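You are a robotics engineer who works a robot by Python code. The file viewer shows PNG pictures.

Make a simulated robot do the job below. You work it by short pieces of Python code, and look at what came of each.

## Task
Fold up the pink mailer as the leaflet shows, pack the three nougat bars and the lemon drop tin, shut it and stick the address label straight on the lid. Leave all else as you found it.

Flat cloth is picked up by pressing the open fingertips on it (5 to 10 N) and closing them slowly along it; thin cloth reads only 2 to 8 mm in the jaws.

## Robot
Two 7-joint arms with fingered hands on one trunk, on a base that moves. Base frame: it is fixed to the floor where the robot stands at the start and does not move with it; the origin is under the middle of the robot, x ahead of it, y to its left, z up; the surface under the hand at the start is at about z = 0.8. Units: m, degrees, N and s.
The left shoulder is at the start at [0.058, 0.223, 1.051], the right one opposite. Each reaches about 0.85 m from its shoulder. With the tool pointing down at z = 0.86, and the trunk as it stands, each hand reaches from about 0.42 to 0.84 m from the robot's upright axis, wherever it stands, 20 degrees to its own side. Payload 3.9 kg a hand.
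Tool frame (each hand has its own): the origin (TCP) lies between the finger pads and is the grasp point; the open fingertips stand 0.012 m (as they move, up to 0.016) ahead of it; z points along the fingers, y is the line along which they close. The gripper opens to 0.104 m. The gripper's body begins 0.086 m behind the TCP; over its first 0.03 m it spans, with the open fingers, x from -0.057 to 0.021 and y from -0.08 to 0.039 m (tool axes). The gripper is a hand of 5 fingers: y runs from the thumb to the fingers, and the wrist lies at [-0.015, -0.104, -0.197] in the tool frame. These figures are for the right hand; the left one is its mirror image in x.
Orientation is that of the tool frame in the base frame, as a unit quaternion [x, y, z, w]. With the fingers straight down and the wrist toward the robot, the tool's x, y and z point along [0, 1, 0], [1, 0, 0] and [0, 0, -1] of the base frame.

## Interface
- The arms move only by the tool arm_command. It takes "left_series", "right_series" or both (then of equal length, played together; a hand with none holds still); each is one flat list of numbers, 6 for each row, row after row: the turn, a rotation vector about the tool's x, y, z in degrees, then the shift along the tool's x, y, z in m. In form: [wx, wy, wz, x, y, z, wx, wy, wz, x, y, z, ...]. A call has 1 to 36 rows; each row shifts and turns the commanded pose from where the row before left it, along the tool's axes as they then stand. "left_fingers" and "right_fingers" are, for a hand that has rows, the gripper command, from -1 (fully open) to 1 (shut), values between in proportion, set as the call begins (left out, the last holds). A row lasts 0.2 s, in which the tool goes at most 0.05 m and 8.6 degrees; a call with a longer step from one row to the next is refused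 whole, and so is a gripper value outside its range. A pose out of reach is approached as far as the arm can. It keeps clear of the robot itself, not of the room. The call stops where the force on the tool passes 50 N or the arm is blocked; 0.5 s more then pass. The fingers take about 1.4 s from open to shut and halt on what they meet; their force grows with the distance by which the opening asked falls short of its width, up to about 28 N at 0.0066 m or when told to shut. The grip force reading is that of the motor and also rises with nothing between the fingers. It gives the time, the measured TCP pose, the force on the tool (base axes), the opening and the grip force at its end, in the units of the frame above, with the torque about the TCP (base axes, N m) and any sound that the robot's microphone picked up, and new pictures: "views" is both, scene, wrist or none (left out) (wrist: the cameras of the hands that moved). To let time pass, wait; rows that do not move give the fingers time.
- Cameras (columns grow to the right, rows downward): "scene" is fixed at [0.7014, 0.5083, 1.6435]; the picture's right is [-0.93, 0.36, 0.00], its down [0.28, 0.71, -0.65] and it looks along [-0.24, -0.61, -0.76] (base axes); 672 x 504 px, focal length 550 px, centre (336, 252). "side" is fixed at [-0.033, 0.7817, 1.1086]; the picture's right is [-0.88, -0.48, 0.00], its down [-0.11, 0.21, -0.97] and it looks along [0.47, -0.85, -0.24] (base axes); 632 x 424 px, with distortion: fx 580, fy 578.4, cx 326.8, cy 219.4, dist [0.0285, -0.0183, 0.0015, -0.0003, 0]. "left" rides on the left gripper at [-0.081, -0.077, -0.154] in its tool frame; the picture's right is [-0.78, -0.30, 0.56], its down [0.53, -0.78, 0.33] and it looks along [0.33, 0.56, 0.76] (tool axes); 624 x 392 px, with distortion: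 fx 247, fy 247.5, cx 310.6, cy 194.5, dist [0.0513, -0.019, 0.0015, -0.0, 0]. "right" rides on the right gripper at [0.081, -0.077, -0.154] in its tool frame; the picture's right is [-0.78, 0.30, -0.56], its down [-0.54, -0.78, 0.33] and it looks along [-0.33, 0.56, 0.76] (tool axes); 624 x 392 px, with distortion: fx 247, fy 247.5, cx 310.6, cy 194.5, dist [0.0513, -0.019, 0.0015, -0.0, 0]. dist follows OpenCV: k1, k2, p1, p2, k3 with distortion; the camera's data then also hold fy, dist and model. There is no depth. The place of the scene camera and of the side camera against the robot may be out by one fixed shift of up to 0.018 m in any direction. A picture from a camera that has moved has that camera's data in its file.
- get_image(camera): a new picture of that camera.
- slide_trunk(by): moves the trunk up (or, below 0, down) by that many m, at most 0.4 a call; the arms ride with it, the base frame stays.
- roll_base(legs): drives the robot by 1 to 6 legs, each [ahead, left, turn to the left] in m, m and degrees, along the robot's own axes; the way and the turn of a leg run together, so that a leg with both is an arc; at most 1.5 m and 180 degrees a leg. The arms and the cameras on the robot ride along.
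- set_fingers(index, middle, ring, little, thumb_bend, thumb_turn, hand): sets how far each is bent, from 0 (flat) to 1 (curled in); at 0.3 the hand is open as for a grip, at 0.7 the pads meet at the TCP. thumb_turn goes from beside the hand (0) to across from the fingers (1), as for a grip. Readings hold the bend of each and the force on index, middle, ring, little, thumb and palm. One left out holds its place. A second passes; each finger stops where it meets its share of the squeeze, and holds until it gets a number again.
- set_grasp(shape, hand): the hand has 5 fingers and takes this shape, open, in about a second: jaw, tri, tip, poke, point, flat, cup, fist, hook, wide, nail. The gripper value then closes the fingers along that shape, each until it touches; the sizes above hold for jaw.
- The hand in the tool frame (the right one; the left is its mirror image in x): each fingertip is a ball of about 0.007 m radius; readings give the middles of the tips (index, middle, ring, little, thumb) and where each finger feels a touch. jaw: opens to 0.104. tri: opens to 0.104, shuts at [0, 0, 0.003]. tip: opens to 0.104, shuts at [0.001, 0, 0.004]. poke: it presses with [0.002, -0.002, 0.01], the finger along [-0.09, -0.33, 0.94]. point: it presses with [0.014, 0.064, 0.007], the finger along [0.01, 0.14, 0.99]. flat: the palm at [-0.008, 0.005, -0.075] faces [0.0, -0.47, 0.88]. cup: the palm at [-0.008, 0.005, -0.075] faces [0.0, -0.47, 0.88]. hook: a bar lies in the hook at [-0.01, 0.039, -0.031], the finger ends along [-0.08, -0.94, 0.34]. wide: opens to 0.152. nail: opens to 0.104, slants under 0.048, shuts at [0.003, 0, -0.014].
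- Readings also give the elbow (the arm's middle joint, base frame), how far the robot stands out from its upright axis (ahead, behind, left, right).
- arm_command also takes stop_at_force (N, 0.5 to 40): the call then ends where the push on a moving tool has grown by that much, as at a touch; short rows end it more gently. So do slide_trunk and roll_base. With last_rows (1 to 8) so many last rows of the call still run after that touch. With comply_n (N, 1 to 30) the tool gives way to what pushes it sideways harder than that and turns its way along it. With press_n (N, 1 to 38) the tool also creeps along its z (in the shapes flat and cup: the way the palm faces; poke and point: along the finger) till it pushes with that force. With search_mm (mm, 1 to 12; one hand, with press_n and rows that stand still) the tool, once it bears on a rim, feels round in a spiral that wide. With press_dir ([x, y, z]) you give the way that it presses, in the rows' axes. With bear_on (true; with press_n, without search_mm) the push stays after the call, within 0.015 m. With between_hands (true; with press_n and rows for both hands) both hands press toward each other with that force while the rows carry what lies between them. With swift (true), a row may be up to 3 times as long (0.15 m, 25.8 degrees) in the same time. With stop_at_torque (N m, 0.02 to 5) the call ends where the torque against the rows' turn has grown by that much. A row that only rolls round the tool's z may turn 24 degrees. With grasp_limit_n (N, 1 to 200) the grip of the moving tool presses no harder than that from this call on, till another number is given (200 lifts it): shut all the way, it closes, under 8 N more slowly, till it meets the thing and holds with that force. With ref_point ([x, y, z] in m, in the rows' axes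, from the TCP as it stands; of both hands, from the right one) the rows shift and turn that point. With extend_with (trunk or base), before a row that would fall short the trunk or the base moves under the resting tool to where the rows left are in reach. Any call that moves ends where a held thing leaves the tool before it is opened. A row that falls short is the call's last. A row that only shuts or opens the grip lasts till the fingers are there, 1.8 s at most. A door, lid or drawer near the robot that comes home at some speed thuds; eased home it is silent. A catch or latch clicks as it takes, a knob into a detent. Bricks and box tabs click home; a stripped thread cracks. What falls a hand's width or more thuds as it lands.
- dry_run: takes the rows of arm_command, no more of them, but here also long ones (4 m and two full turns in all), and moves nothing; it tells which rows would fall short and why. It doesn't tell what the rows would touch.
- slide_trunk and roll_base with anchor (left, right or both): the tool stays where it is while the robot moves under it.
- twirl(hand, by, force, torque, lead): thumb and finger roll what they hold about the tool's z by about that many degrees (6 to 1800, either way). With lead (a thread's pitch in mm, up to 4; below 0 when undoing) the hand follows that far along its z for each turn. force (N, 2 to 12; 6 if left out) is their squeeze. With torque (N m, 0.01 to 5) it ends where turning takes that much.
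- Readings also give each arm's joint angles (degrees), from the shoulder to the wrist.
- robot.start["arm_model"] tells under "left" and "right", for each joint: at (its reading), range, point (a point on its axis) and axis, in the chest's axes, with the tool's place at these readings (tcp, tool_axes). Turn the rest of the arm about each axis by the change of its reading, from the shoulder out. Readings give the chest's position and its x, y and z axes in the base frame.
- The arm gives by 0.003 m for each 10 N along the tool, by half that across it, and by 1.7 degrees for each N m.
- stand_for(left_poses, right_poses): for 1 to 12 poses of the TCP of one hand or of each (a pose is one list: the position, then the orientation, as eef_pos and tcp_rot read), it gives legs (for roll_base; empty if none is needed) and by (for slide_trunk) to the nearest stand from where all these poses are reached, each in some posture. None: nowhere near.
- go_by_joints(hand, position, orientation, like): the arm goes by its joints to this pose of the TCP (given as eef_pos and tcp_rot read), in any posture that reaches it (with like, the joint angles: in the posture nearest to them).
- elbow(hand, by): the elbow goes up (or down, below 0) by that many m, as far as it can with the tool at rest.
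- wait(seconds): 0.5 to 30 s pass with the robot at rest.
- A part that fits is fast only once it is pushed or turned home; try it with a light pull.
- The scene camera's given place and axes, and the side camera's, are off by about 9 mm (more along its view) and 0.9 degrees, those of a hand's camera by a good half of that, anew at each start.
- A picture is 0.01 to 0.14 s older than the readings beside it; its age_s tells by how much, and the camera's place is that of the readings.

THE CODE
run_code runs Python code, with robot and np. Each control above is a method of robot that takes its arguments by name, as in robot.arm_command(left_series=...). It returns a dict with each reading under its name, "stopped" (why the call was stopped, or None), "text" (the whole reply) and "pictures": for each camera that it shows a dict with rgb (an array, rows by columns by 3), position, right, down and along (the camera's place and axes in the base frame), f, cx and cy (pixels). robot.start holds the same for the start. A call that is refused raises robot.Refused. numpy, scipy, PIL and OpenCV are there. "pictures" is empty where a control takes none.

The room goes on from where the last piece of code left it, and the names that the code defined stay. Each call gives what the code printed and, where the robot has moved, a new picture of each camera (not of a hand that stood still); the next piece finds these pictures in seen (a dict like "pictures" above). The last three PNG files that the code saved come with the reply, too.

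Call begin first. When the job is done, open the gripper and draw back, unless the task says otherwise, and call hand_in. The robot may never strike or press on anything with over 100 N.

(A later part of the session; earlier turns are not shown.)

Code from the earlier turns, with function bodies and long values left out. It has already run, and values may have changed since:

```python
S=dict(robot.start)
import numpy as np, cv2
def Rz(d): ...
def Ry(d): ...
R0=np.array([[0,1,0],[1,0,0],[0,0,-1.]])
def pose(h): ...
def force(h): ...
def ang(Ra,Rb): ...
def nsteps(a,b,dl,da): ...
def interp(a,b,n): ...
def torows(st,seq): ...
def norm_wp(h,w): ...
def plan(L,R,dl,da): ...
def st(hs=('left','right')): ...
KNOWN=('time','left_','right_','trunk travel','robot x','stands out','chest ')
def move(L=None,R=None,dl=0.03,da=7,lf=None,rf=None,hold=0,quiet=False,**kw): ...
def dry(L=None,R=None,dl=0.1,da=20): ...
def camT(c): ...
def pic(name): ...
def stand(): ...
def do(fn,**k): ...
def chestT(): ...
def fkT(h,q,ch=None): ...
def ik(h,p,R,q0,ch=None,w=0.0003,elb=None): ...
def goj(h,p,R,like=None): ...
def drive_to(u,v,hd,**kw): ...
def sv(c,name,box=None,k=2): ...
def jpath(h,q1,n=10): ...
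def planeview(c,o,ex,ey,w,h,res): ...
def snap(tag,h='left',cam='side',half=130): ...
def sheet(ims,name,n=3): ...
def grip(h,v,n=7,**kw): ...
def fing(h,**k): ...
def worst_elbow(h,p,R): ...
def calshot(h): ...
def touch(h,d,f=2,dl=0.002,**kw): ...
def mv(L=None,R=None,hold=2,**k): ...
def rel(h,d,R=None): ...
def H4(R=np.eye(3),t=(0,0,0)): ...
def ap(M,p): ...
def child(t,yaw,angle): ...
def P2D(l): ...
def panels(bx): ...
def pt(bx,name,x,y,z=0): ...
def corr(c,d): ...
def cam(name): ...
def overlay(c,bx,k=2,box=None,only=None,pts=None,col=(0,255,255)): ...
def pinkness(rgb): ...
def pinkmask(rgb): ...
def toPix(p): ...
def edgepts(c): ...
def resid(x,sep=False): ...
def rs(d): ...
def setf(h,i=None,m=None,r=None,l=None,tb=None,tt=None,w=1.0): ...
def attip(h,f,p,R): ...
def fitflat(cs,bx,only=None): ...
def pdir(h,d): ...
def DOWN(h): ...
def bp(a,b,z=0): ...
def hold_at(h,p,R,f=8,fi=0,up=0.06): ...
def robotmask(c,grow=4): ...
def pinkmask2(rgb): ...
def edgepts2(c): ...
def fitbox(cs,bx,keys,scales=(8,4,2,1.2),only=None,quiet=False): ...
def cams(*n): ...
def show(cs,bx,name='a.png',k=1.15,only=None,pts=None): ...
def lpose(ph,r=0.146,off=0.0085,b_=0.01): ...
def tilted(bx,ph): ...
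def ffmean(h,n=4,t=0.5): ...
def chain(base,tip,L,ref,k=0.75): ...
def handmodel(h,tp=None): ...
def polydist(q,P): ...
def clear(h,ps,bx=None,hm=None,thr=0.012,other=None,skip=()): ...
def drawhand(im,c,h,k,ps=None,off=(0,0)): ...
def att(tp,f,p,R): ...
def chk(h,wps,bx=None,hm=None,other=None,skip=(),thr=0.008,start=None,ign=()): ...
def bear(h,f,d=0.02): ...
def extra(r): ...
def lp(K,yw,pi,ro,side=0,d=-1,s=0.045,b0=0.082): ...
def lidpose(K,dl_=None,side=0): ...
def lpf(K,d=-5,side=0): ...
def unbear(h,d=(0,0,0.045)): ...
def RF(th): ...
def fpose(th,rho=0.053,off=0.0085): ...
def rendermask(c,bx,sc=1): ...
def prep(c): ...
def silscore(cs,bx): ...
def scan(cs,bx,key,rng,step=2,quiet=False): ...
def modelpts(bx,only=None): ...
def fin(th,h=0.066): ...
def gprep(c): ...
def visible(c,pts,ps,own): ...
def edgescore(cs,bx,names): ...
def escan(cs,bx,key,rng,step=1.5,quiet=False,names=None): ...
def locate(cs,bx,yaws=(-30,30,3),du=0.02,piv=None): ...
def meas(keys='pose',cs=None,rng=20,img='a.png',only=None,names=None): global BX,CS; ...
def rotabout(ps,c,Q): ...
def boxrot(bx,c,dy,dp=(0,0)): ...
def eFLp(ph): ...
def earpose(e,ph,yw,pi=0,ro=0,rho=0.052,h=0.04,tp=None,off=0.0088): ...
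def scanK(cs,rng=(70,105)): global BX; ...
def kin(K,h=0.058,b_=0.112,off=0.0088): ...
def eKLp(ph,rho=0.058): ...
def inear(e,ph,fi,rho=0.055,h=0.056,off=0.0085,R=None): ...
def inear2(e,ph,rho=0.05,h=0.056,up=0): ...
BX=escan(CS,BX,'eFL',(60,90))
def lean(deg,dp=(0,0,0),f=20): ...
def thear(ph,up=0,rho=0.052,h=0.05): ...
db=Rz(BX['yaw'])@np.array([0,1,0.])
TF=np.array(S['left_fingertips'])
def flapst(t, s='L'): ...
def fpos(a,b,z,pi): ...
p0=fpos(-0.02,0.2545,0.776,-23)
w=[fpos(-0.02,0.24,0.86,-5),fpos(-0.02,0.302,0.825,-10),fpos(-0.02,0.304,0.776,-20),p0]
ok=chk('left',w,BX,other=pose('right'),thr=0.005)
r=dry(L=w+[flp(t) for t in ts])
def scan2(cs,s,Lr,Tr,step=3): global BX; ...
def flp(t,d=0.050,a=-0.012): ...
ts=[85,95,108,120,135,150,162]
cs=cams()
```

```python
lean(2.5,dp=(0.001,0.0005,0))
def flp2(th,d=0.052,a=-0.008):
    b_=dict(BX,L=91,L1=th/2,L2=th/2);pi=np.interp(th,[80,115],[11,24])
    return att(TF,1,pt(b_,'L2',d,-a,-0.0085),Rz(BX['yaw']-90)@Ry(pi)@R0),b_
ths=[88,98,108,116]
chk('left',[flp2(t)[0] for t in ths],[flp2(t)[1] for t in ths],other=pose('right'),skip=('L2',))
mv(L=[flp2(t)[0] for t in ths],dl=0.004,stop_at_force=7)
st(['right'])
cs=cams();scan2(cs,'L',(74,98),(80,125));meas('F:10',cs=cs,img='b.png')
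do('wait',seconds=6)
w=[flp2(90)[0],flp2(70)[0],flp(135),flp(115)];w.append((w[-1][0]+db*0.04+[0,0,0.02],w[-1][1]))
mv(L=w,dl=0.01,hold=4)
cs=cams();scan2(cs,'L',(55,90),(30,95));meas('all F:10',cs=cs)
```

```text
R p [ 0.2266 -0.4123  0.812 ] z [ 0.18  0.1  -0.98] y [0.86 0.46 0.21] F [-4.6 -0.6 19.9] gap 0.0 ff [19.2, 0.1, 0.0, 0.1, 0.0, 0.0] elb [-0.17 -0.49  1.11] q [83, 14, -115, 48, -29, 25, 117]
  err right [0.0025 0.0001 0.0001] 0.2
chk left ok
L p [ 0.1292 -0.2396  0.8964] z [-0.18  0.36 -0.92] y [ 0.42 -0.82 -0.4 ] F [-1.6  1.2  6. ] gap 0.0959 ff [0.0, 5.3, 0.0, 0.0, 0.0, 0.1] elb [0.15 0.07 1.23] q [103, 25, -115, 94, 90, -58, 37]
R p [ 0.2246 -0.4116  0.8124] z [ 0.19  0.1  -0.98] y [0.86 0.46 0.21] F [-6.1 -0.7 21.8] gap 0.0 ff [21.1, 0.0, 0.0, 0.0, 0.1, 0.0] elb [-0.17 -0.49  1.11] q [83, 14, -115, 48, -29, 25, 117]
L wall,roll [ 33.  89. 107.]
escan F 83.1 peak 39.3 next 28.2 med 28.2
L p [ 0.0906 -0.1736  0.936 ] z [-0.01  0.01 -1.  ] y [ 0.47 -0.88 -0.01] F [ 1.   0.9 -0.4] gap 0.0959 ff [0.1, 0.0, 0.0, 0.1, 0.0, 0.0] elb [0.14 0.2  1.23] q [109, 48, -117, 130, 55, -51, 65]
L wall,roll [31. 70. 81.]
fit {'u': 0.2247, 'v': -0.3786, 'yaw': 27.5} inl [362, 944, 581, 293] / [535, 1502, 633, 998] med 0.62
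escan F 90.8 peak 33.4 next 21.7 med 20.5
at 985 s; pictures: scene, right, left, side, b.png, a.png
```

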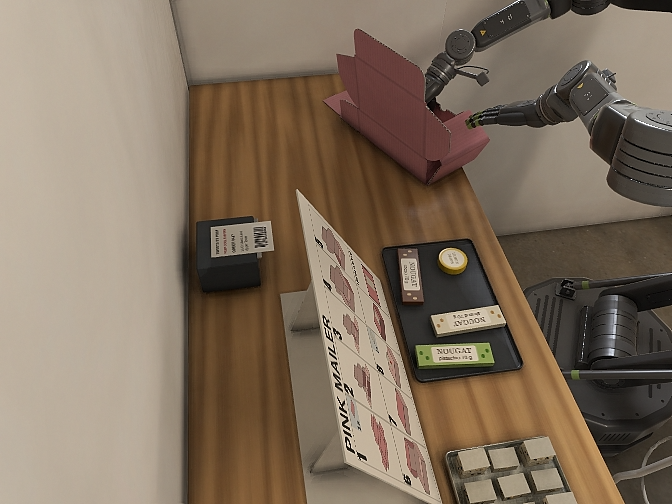

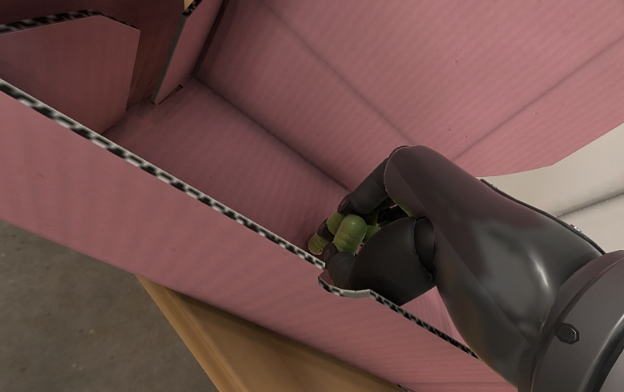

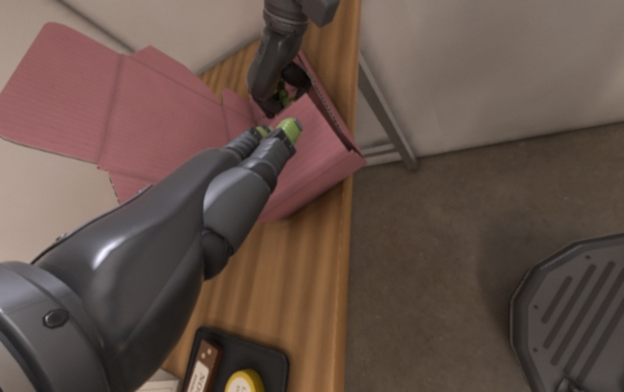

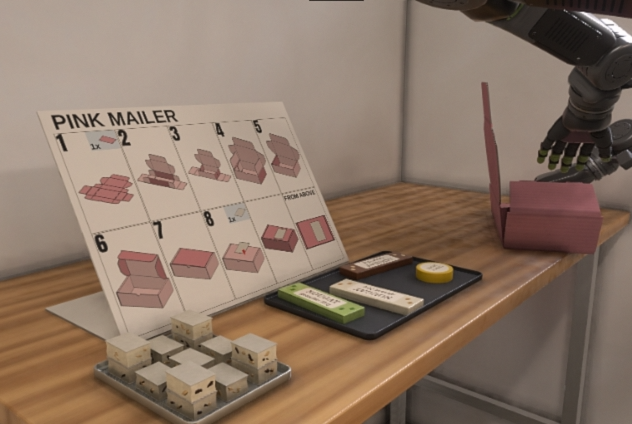

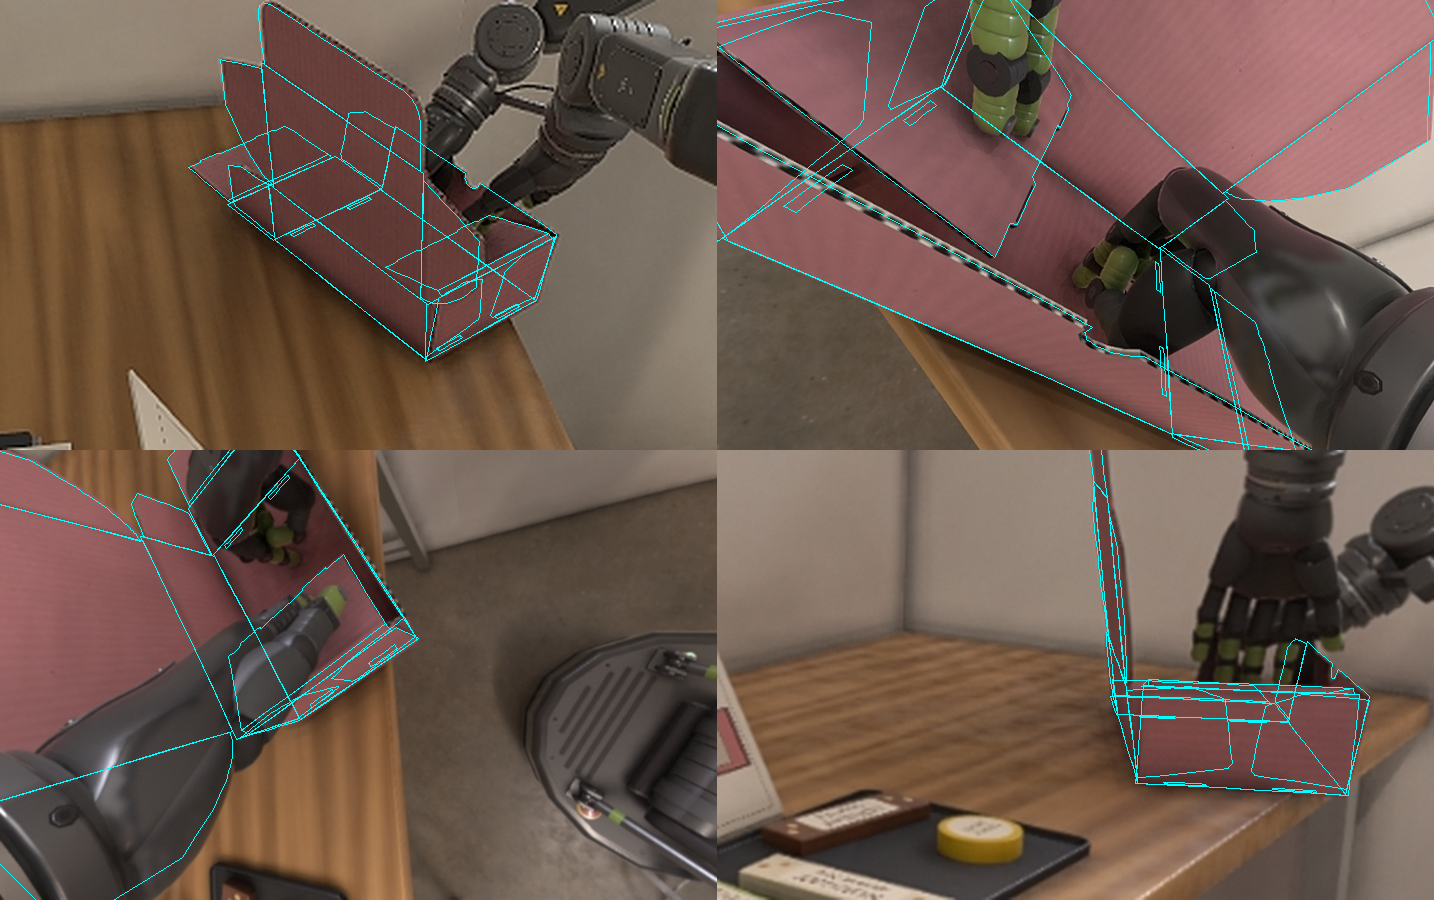

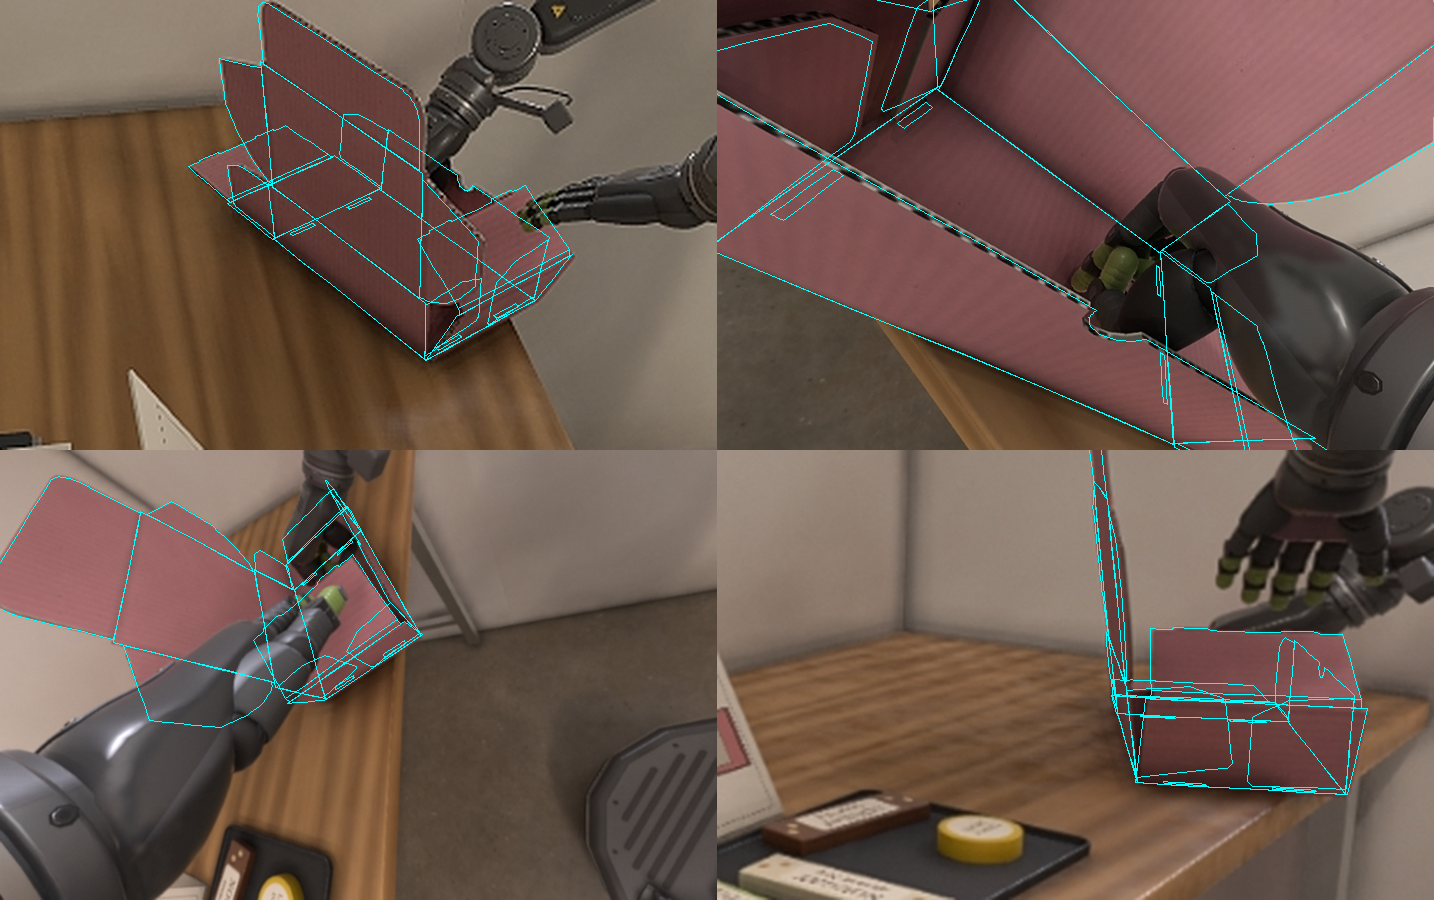

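```python
mv(L=rel('left',[0,0,0.015]),quiet=True)
do('set_grasp',shape='jaw',hand='left');grip('left',-0.08,8)
TJ3=np.array(S['left_fingertips']);print(TJ3.round(4))
def jroll(Lw,th,pi,d=0.055,a=0.0,tp=None,s='L'):
    b_=dict(BX,**{s:Lw,s+'1':th/2,s+'2':th/2});sg=1 if s=='L' else -1
    return att(TJ3 if tp is None else tp,1,pt(b_,s+'2',d,-a*sg,-0.0085),Rz(BX['yaw']-90*sg)@Ry(pi)@R0),b_
seq=[(70,81,-18),(80,84,-20),(90,90,-22),(90,102,-21),(90,114,-17),(90,126,-12),(90,138,-7)]
W=[jroll(*x) for x in seq]
p0=(W[0][0][0]+[0,0,0.02],W[0][0][1])
chk('left',[p0],BX,other=pose('right'))
chk('left',[w for w,b_ in W],[b_ for w,b_ in W],other=pose('right'),start=p0,ign=('indexD','middleD','ringD'),thr=0.006)
M=panels(BX)['base'][0]
for w,b_ in W: print((((w[0]+TJ3[[1,4]]@w[1].T)-M[:3,3])@M[:3,:3]).round(3).tolist())
r=dry(L=[p0]+[w for w,b_ in W])
```

```text
[[-0.0064  0.035   0.0038]
 [ 0.0101  0.0354  0.0041]
 [ 0.0272  0.0362  0.0004]
 [ 0.043   0.0368 -0.0122]
 [ 0.0005 -0.0361  0.003 ]]
chk left ok
 wp 1 ik 0.0 elb  [(6, 'thumbD', 'L'), (6, 'thumbD', 'L1')]
 wp 2 ik 0.0 elb  [(-2, 'thumbD', 'L'), (-1, 'thumbD', 'eFL'), (6, 'thumbD', 'L1')]
 wp 3 ik 0.0 elb  [(-3, 'thumbD', 'eFL'), (-2, 'thumbD', 'L')]
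 wp 4 ik 0.0 elb  [(0, 'thumbD', 'eFL'), (1, 'thumbD', 'L')]
 wp 5 ik 0.0 elb  [(5, 'thumbD', 'eFL')]
chk left see above
[[-0.0, 0.102, 0.116], [-0.01, 0.17, 0.095]]
[[0.0, 0.081, 0.108], [-0.01, 0.148, 0.085]]
[[-0.0, 0.061, 0.094], [-0.01, 0.128, 0.068]]
[[-0.0, 0.06, 0.081], [-0.01, 0.127, 0.057]]
[[-0.0, 0.061, 0.069], [-0.01, 0.13, 0.05]]
[[0.0, 0.065, 0.058], [-0.01, 0.135, 0.044]]
[[-0.0, 0.071, 0.048], [-0.01, 0.142, 0.04]]
every row is in reach
left fingertips at the last pose, as now bent (base frame): [[0.115, -0.35, 0.849], [0.131, -0.345, 0.849], [0.146, -0.341, 0.853], [0.161, -0.336, 0.865], [0.1, -0.281, 0.841]]
at 991 s; pictures: scene, left, side
```

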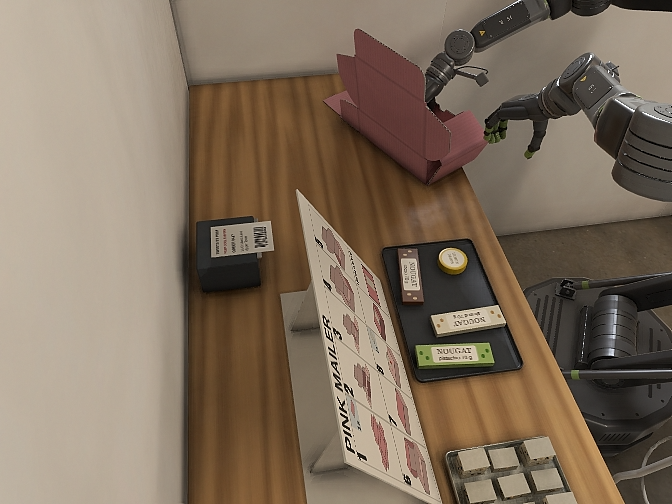

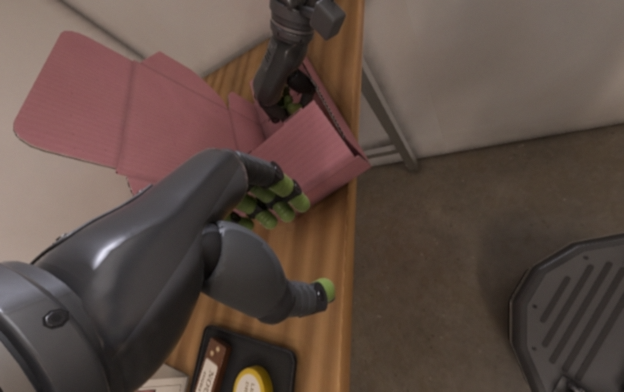

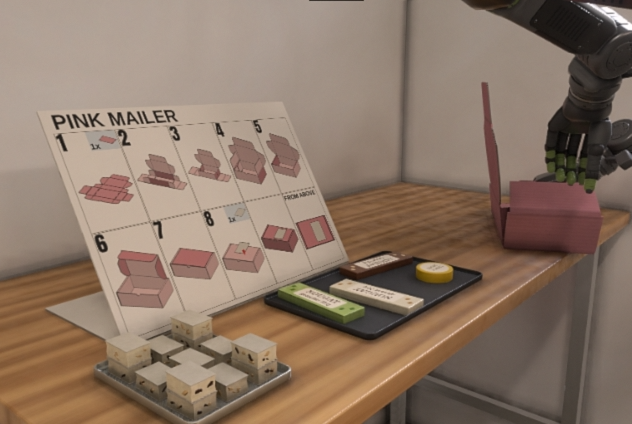

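```python
seq=[(70,81,-18),(80,84,-20),(89,90,-22),(89,102,-21),(89,112,-18),(90,122,-14)]
W=[jroll(*x,d=0.053) for x in seq]
mv(L=p0,dl=0.015,quiet=True)
mv(L=[w for w,b_ in W],dl=0.004,stop_at_force=12)
st(['right']);print(np.round(S['left_fingertips'],4))
cs=cams();scan2(cs,'L',(74,98),(90,135));meas('all F:10',cs=cs)
```

```text
L p [ 0.1699 -0.2939  0.8594] z [ 0.11 -0.21 -0.97] y [ 0.45 -0.86  0.24] F [0.2 0.4 1.7] gap 0.0556 ff [0.3, 1.3, 0.0, 0.0, 0.0, 0.1] elb [0.15 0.12 1.15] q [88, 34, -113, 103, 25, -37, 77]
R p [ 0.2279 -0.4102  0.8124] z [ 0.18  0.1  -0.98] y [0.87 0.45 0.21] F [ 2.4  1.3 19.5] gap 0.0 ff [19.9, 0.0, 0.0, 0.0, 0.2, 0.1] elb [-0.16 -0.48  1.11] q [82, 14, -115, 47, -29, 26, 117]
[[-0.0064  0.035   0.0038]
 [ 0.0101  0.0354  0.0041]
 [ 0.0272  0.0362  0.0004]
 [ 0.043   0.0368 -0.0122]
 [ 0.0005 -0.0361  0.003 ]]
L wall,roll [ 24.9  83.  108. ]
fit {'u': 0.2237, 'v': -0.3779, 'yaw': 26.5} inl [316, 651, 712, 240] / [493, 894, 851, 880] med 0.82
escan F 91.7 peak 30.1 next 20.1 med 20.2
at 1000 s; pictures: scene, left, side, a.png
```

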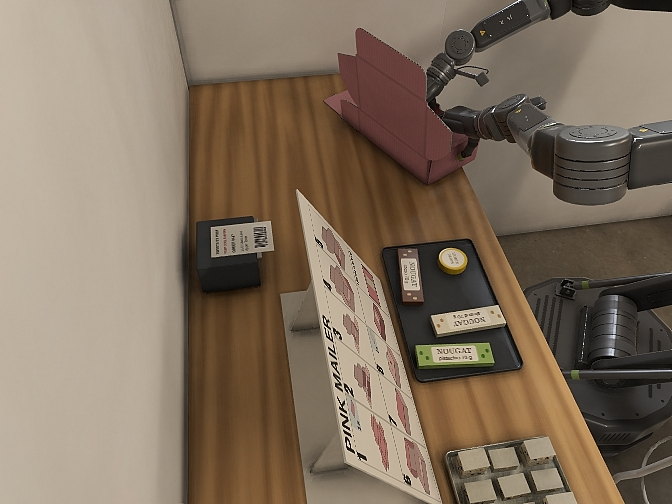

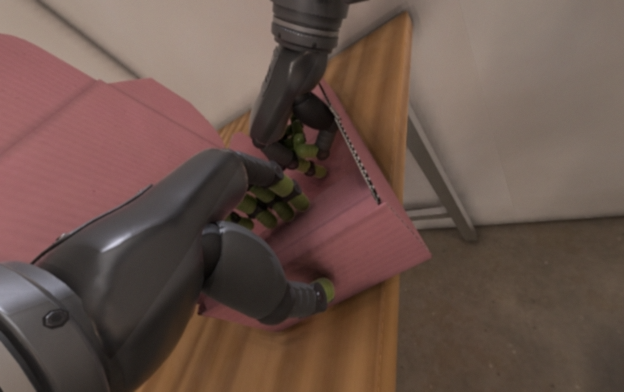

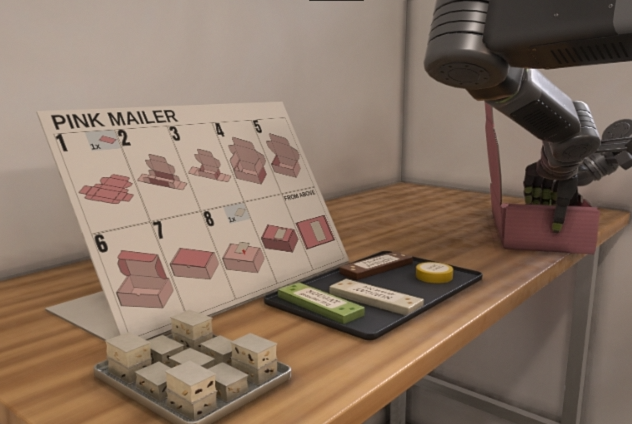

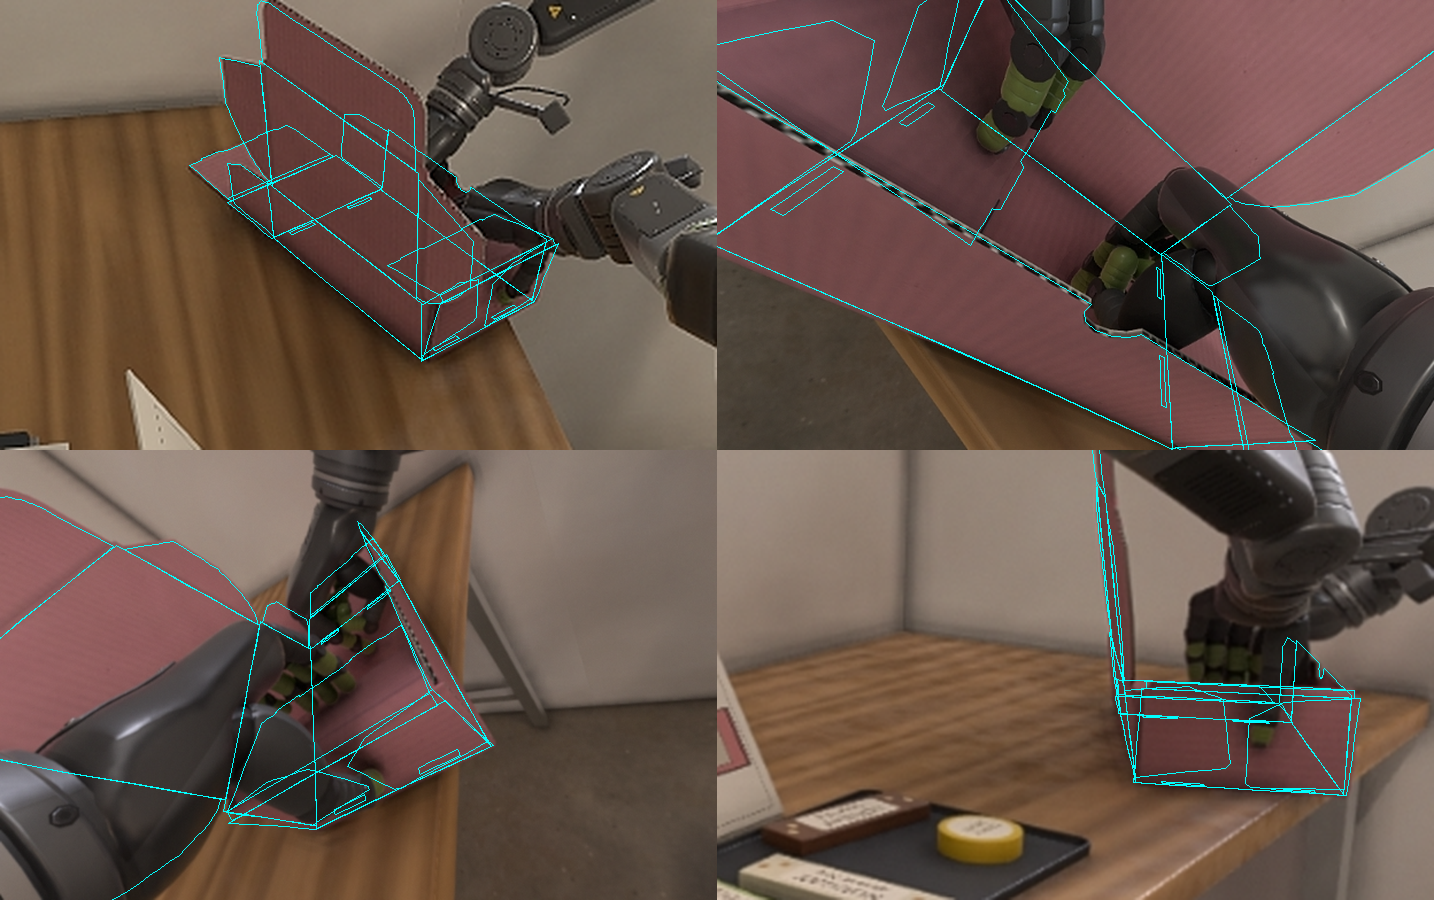

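```python
BX.update(u=0.2245,v=-0.3785,yaw=27.4,K=84)
def jstep(th,pi,d=0.053,s='L',a=0.0,bt=0.1305,sq=0,hand='left'):
    sg=1 if s=='L' else -1
    b_=dict(BX,**{s:90,s+'1':th/2,s+'2':th/2});M=panels(b_)['base'][0]
    Pf=pt(b_,s+'2',d,-a*sg,-0.0085);q=(Pf-M[:3,3])@M[:3,:3]
    D=(bt-sg*q[1])/np.cos(np.radians(pi));gap=max(0,D-0.015)
    tp=np.array([[0,0,0],[0.0105*(1 if hand=='left' else -1),gap/2+0.007,0.004]])
    return att(tp,1,Pf,Rz(BX['yaw']-90*sg)@Ry(pi)@R0),float(np.clip(1-(gap-sq)/0.052,-1,1)),b_
for th,pi in((132,-10),(142,-6),(152,-3),(161,0)):
    w,v,b_=jstep(th,pi)
    r=mv(L=w,dl=0.003,lf=v,hold=3,grasp_limit_n=15,quiet=True)
    print(th,round(v,2),'gap',S['left_finger_gap'],'ff',S['left_finger forces'],'F',force('left').round(1),'R',force('right').round(1))
    if r['stopped'] or np.linalg.norm(force('left'))>12: break
cs=cams();scan2(cs,'L',(80,98),(135,180));meas('F:10',cs=cs)
```

```text
132 0.1 gap 0.0438 ff [0.9, 0.1, 0.4, 0.0, 3.9, 0.0] F [-1.   2.8  1.9] R [ 2.2  1.9 19.4]
142 0.22 gap 0.0402 ff [0.5, 0.0, 0.8, 0.0, 2.8, 0.0] F [-1.1  1.6  2.5] R [ 2.3  0.9 18.9]
152 0.35 gap 0.0352 ff [1.1, 0.0, 0.4, 0.0, 5.8, 0.0] F [-2.3  4.1  3.3] R [ 3.9  1.4 21.5]
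161 0.49 gap 0.0292 ff [0.3, 0.0, 0.9, 0.0, 6.1, 0.0] F [-1.9  4.6  5. ] R [ 3.1  1.1 20.8]
L wall,roll [ 20.1  89.  147. ]
escan F 91.6 peak 39.9 next 28.1 med 28.5
at 1007 s; pictures: scene, left, side, a.png
```

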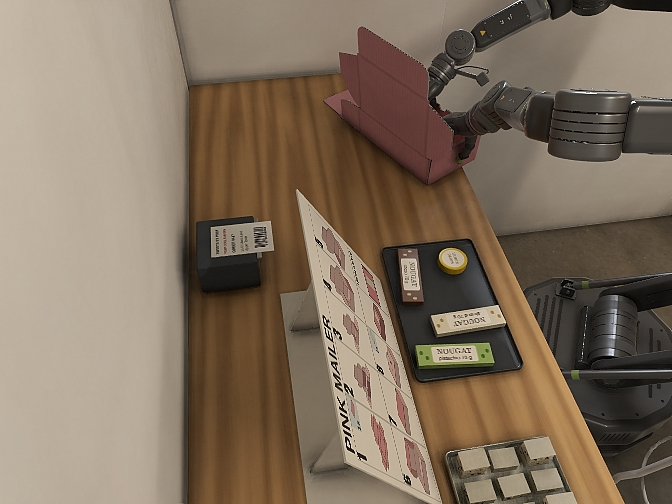

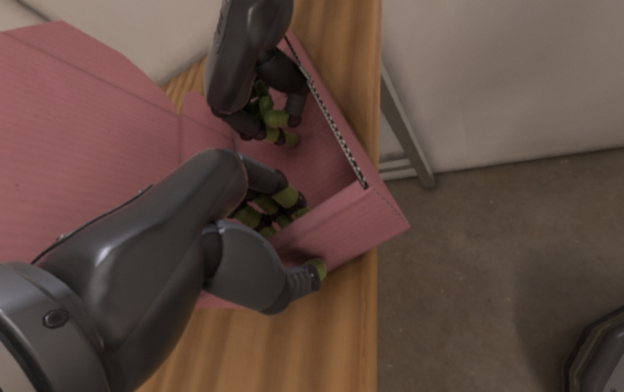

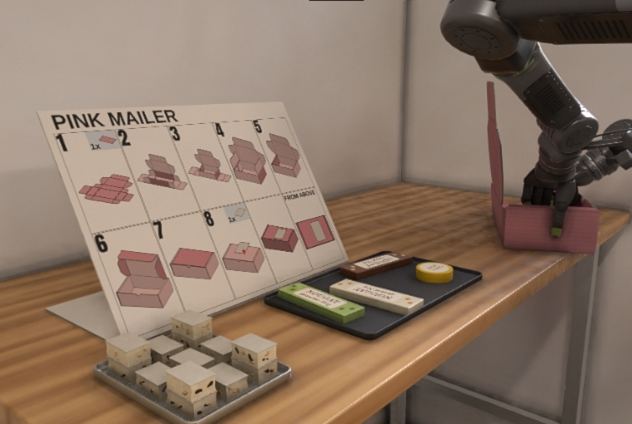

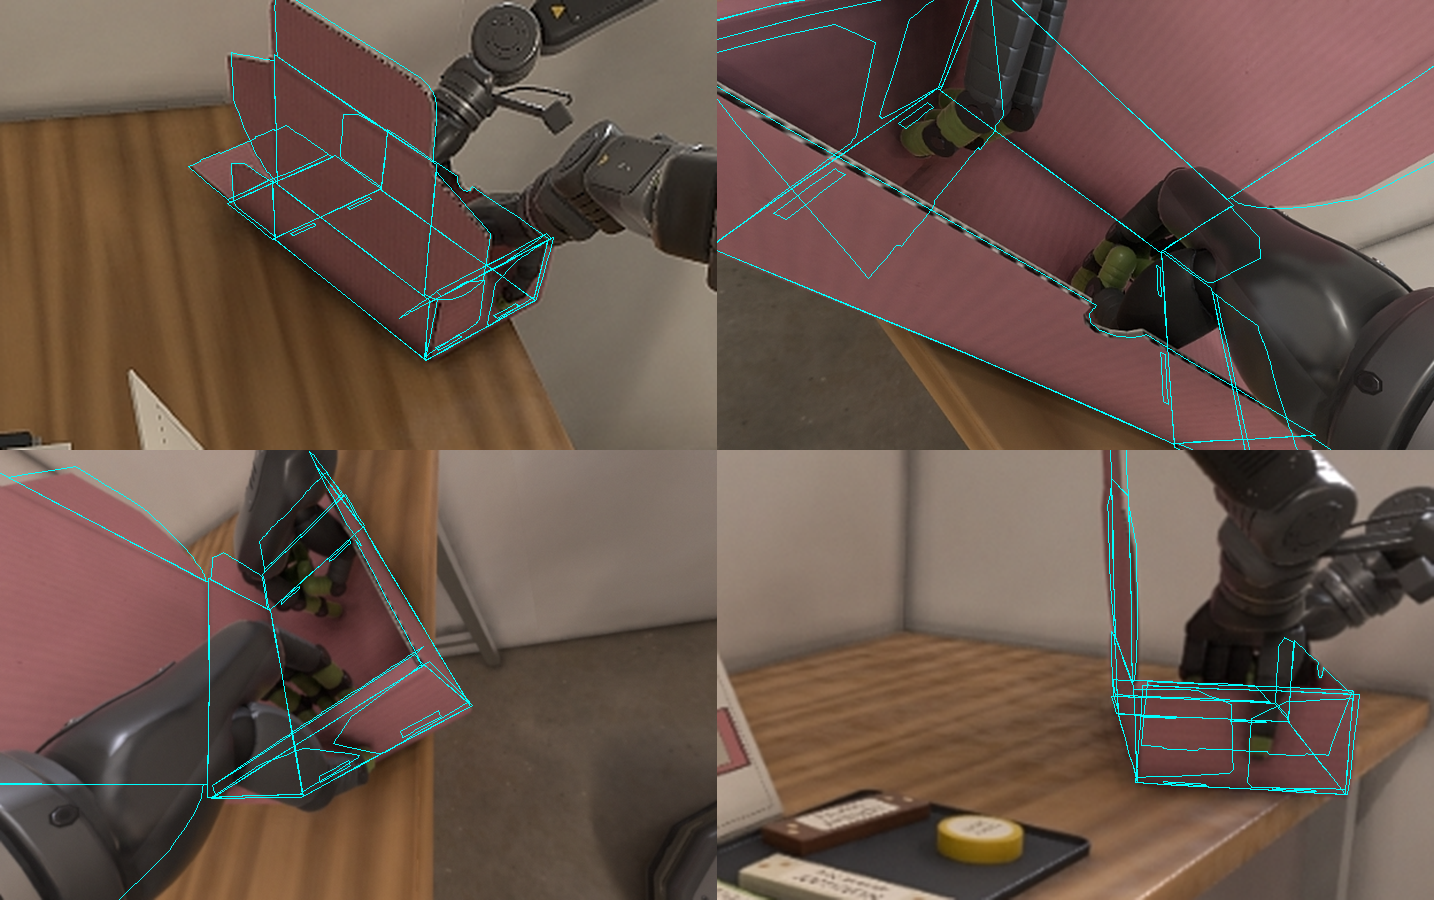

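```python
for th,pi,sq in((168,0,0),(175,0,0),(180,0,0.002)):
    w,v,b_=jstep(th,pi,sq=sq);w=(w[0]+db*0.003,w[1])
    r=mv(L=w,dl=0.003,lf=v,hold=4,grasp_limit_n=18,quiet=True)
    print(th,round(v,2),'gap',S['left_finger_gap'],'ff',S['left_finger forces'],'F',force('left').round(1),'R',force('right').round(1))
    if r['stopped'] or np.linalg.norm(force('left'))>14: break
print(r['text'][-600:])
cs=cams();scan2(cs,'L',(83,98),(150,186));meas('F:10',cs=cs)
```

```text
168 0.6 gap 0.0234 ff [0.4, 0.0, 0.9, 0.1, 4.2, 0.1] F [-1.2  2.3  3.8] R [ 2.3  1.2 20.8]
175 0.72 gap 0.0145 ff [0.9, 0.1, 0.4, 0.0, 2.6, 0.0] F [-0.5  1.2  3.5] R [ 1.8  2.  20.8]
180 0.85 gap 0.0105 ff [3.4, 1.5, 0.7, 0.9, 5.4, 0.0] F [ 1.9 -0.   0.4] R [ 2.4  2.2 20. ]
-0.0476], [-0.0247, -0.0075, -0.055], [-0.0363, -0.0087, -0.0616], [0.0061, -0.0029, -0.0424]]
right_touch: [[0.0063, -0.0067, 0.0068], -, -, -, -]
right_joint angles: [82.3, 13.6, -115.0, 47.2, -28.9, 25.6, 116.4]
right_elbow: [-0.2481, -0.4442, 1.1152]
left joints allow a turn about the tool's z of: [20.0, -160.0]
trunk travel left (down, up): [-0.291, 0.1]
robot x, y, heading: [-0.3185, -0.0078, -41.3]
stands out: [0.695, 0.372, 0.44, 0.36]
chest position: [-0.3288, 0.0052, 1.1773]
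chest axes: [[0.7501, -0.6603, -0.0373], [0.6607, 0.7506, -0.0011], [0.0287, -0.0239, 0.9993]]
stops so far: 1
L wall,roll [ 22.2  89.  186. ]
escan F 90.6 peak 39.5 next 27.0 med 28.2
at 1012 s; pictures: scene, left, side, a.png
```

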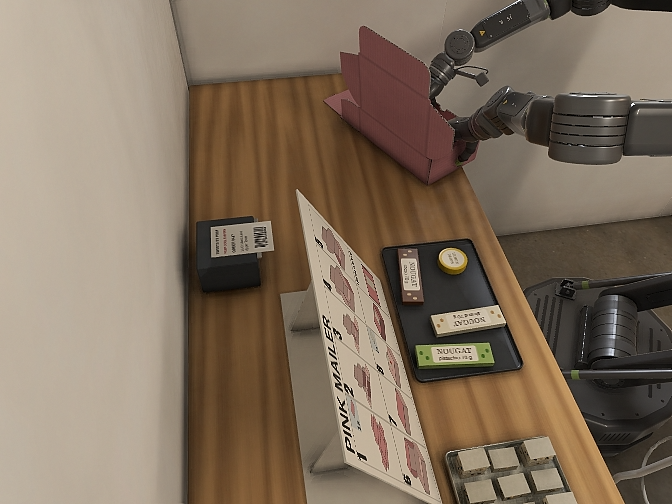

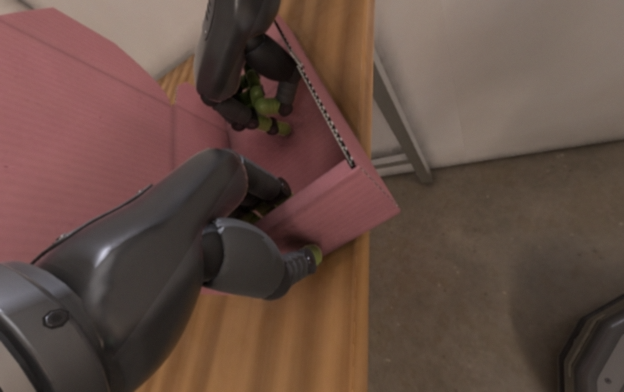

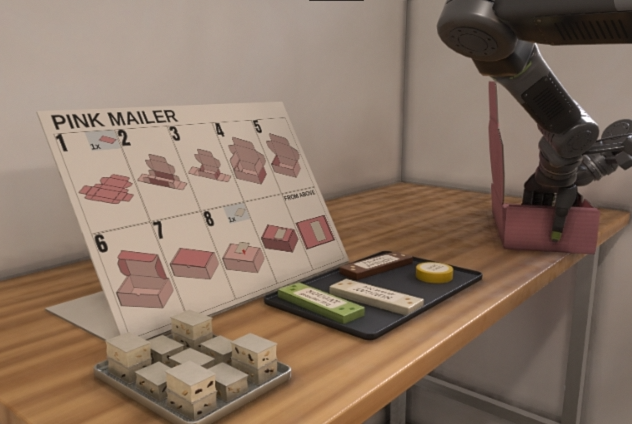

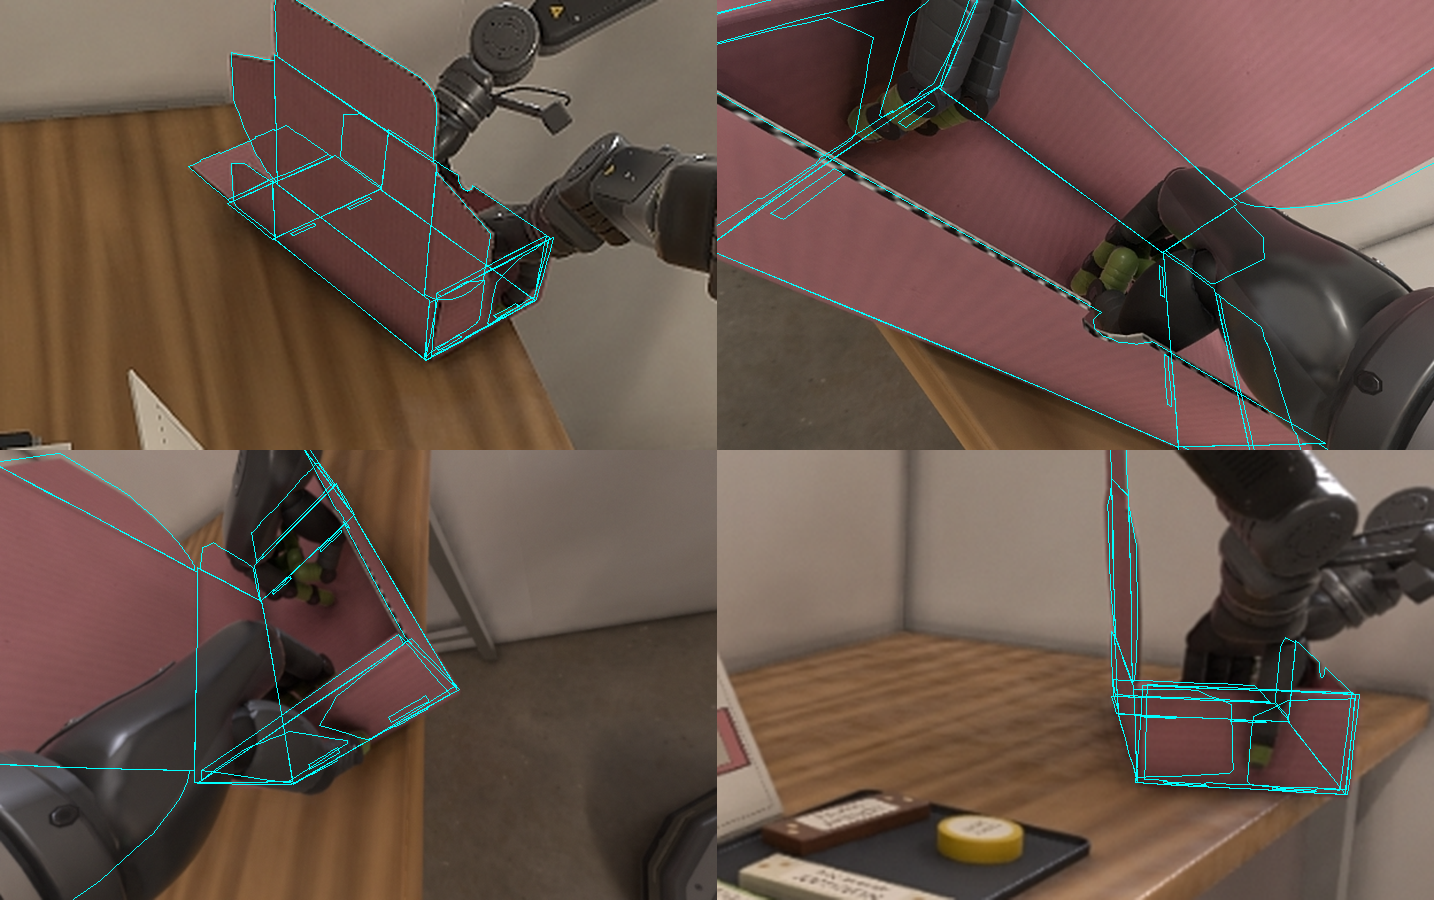

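```python
print(KNOWN, [k for k in r.keys() if not k.startswith(('left_','right_'))])
for lim in(10,16,24):
    r=grip('left',1,6,grasp_limit_n=lim);extra(r)
    print(lim,'gap',S['left_finger_gap'],'ff',S['left_finger forces'],'F',force('left').round(1),'R',force('right').round(1),{k:v for k,v in r.items() if 'sound' in k or 'heard' in k})
cs=cams();sv(cs[1],'a.png',box=(0,0,320,220),k=4)
```

```text
('time', 'left_', 'right_', 'trunk travel', 'robot x', 'stands out', 'chest ') ['stopped', 'text', 'time', "left joints allow a turn about the tool's z of", 'trunk travel left (down, up)', 'robot x, y, heading', 'stands out', 'chest position', 'chest axes', 'stops so far', 'pictures']
10 gap 0.0081 ff [4.5, 1.8, 0.9, 1.3, 7.4, 0.0] F [2.9 1.  1.1] R [ 0.3  2.1 20.7] {}
16 gap 0.0075 ff [7.3, 4.0, 1.6, 1.2, 13.2, 0.0] F [3.  0.7 0.1] R [ 2.3  1.  20.1] {}
24 gap 0.006 ff [11.4, 6.0, 2.8, 1.3, 19.7, 0.1] F [ 3.5 -0.4  0.4] R [ 0.4  2.  20.3] {}
at 1017 s; pictures: scene, left, side, a.png
```

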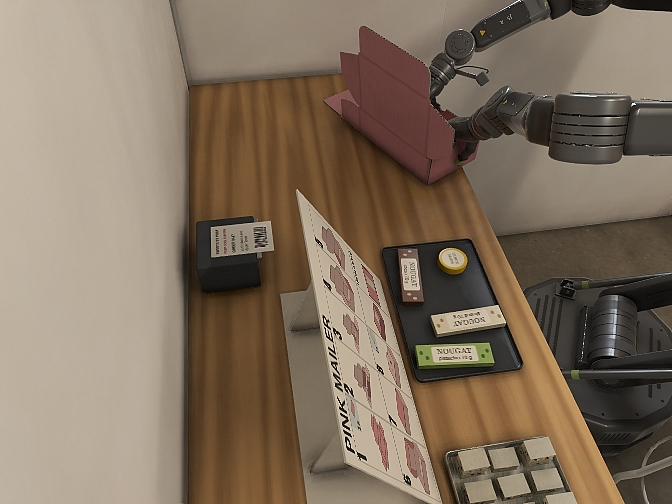

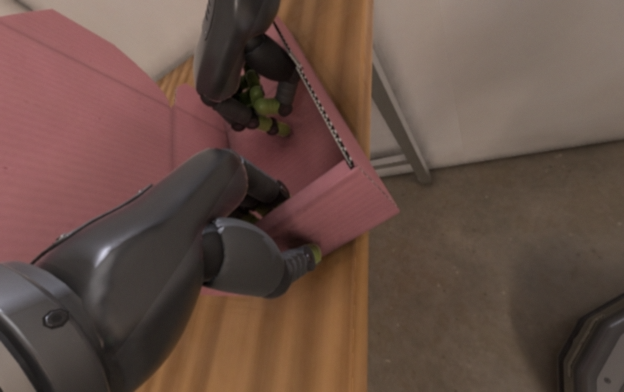

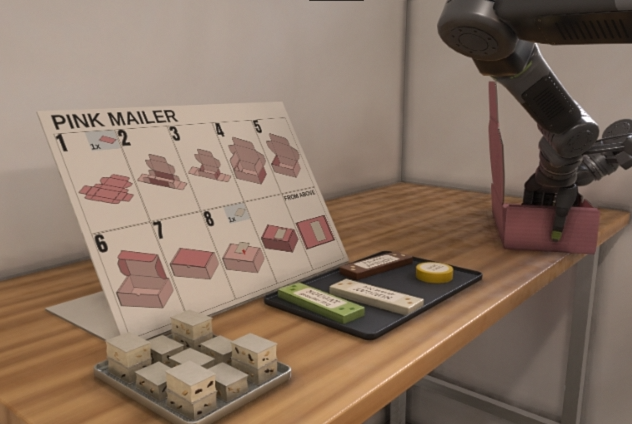

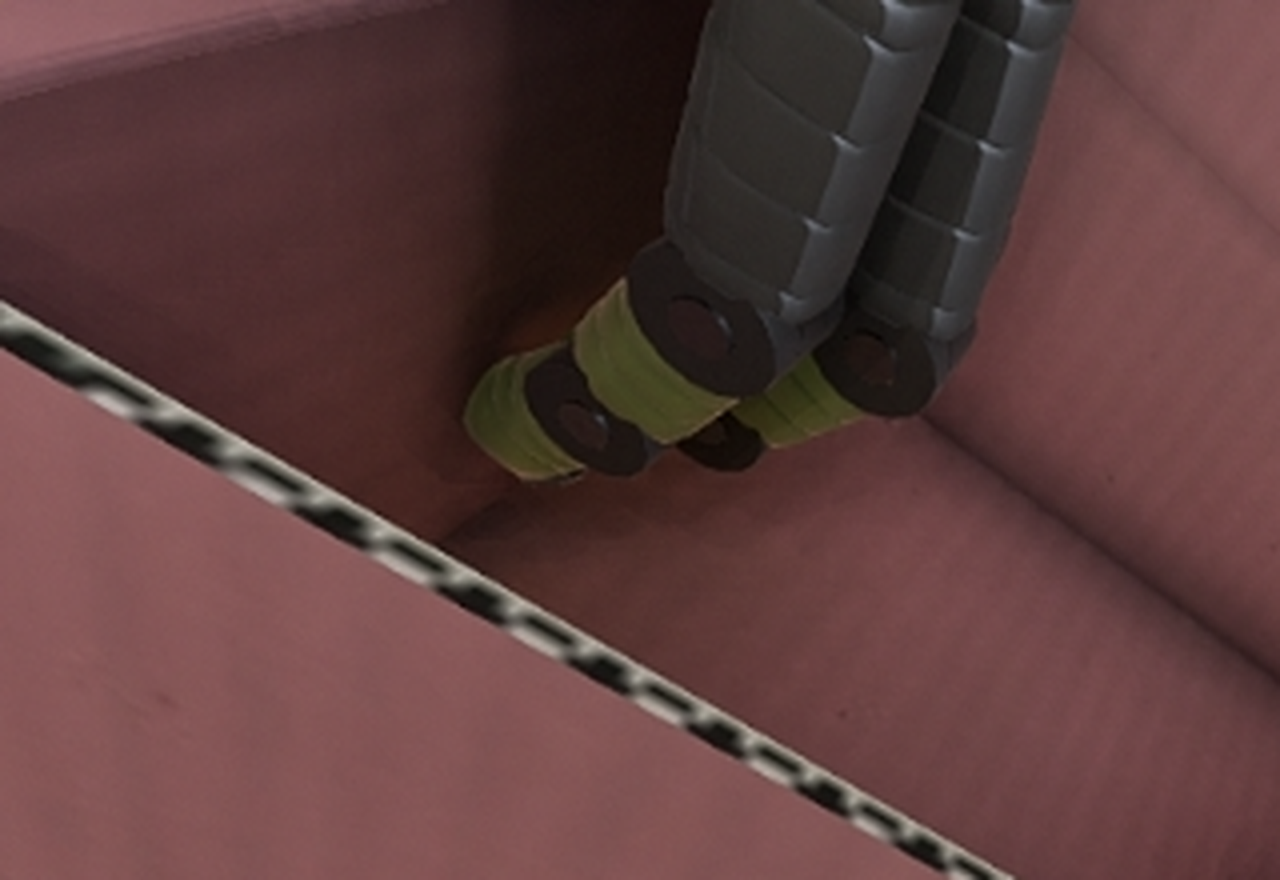

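```python
do('wait',seconds=8)
for v in(0.72,0.55,0.3):
    r=grip('left',v,5);extra(r)
    print(v,'gap',S['left_finger_gap'],'ff',S['left_finger forces'],'F',force('left').round(1))
cs=cams();sv(cs[1],'a.png',box=(0,0,320,220),k=4);scan2(cs,'L',(80,98),(150,186));show(cs,BX,'b.png',only=['L','L2','L1'])
```

```text
0.72 gap 0.0139 ff [1.0, 0.4, 0.0, 0.1, 0.1, 0.0] F [ 0.3 -0.9  0.2]
0.55 gap 0.025 ff [0.9, 0.2, 0.1, 0.1, 0.0, 0.1] F [ 0.1 -1.   0.9]
0.3 gap 0.0378 ff [0.2, 0.6, 0.0, 0.0, 0.0, 0.0] F [-1.2 -0.6  0.9]
L wall,roll [ 23.9  89.  186. ]
at 1031 s; pictures: scene, left, side, a.png, b.png
```

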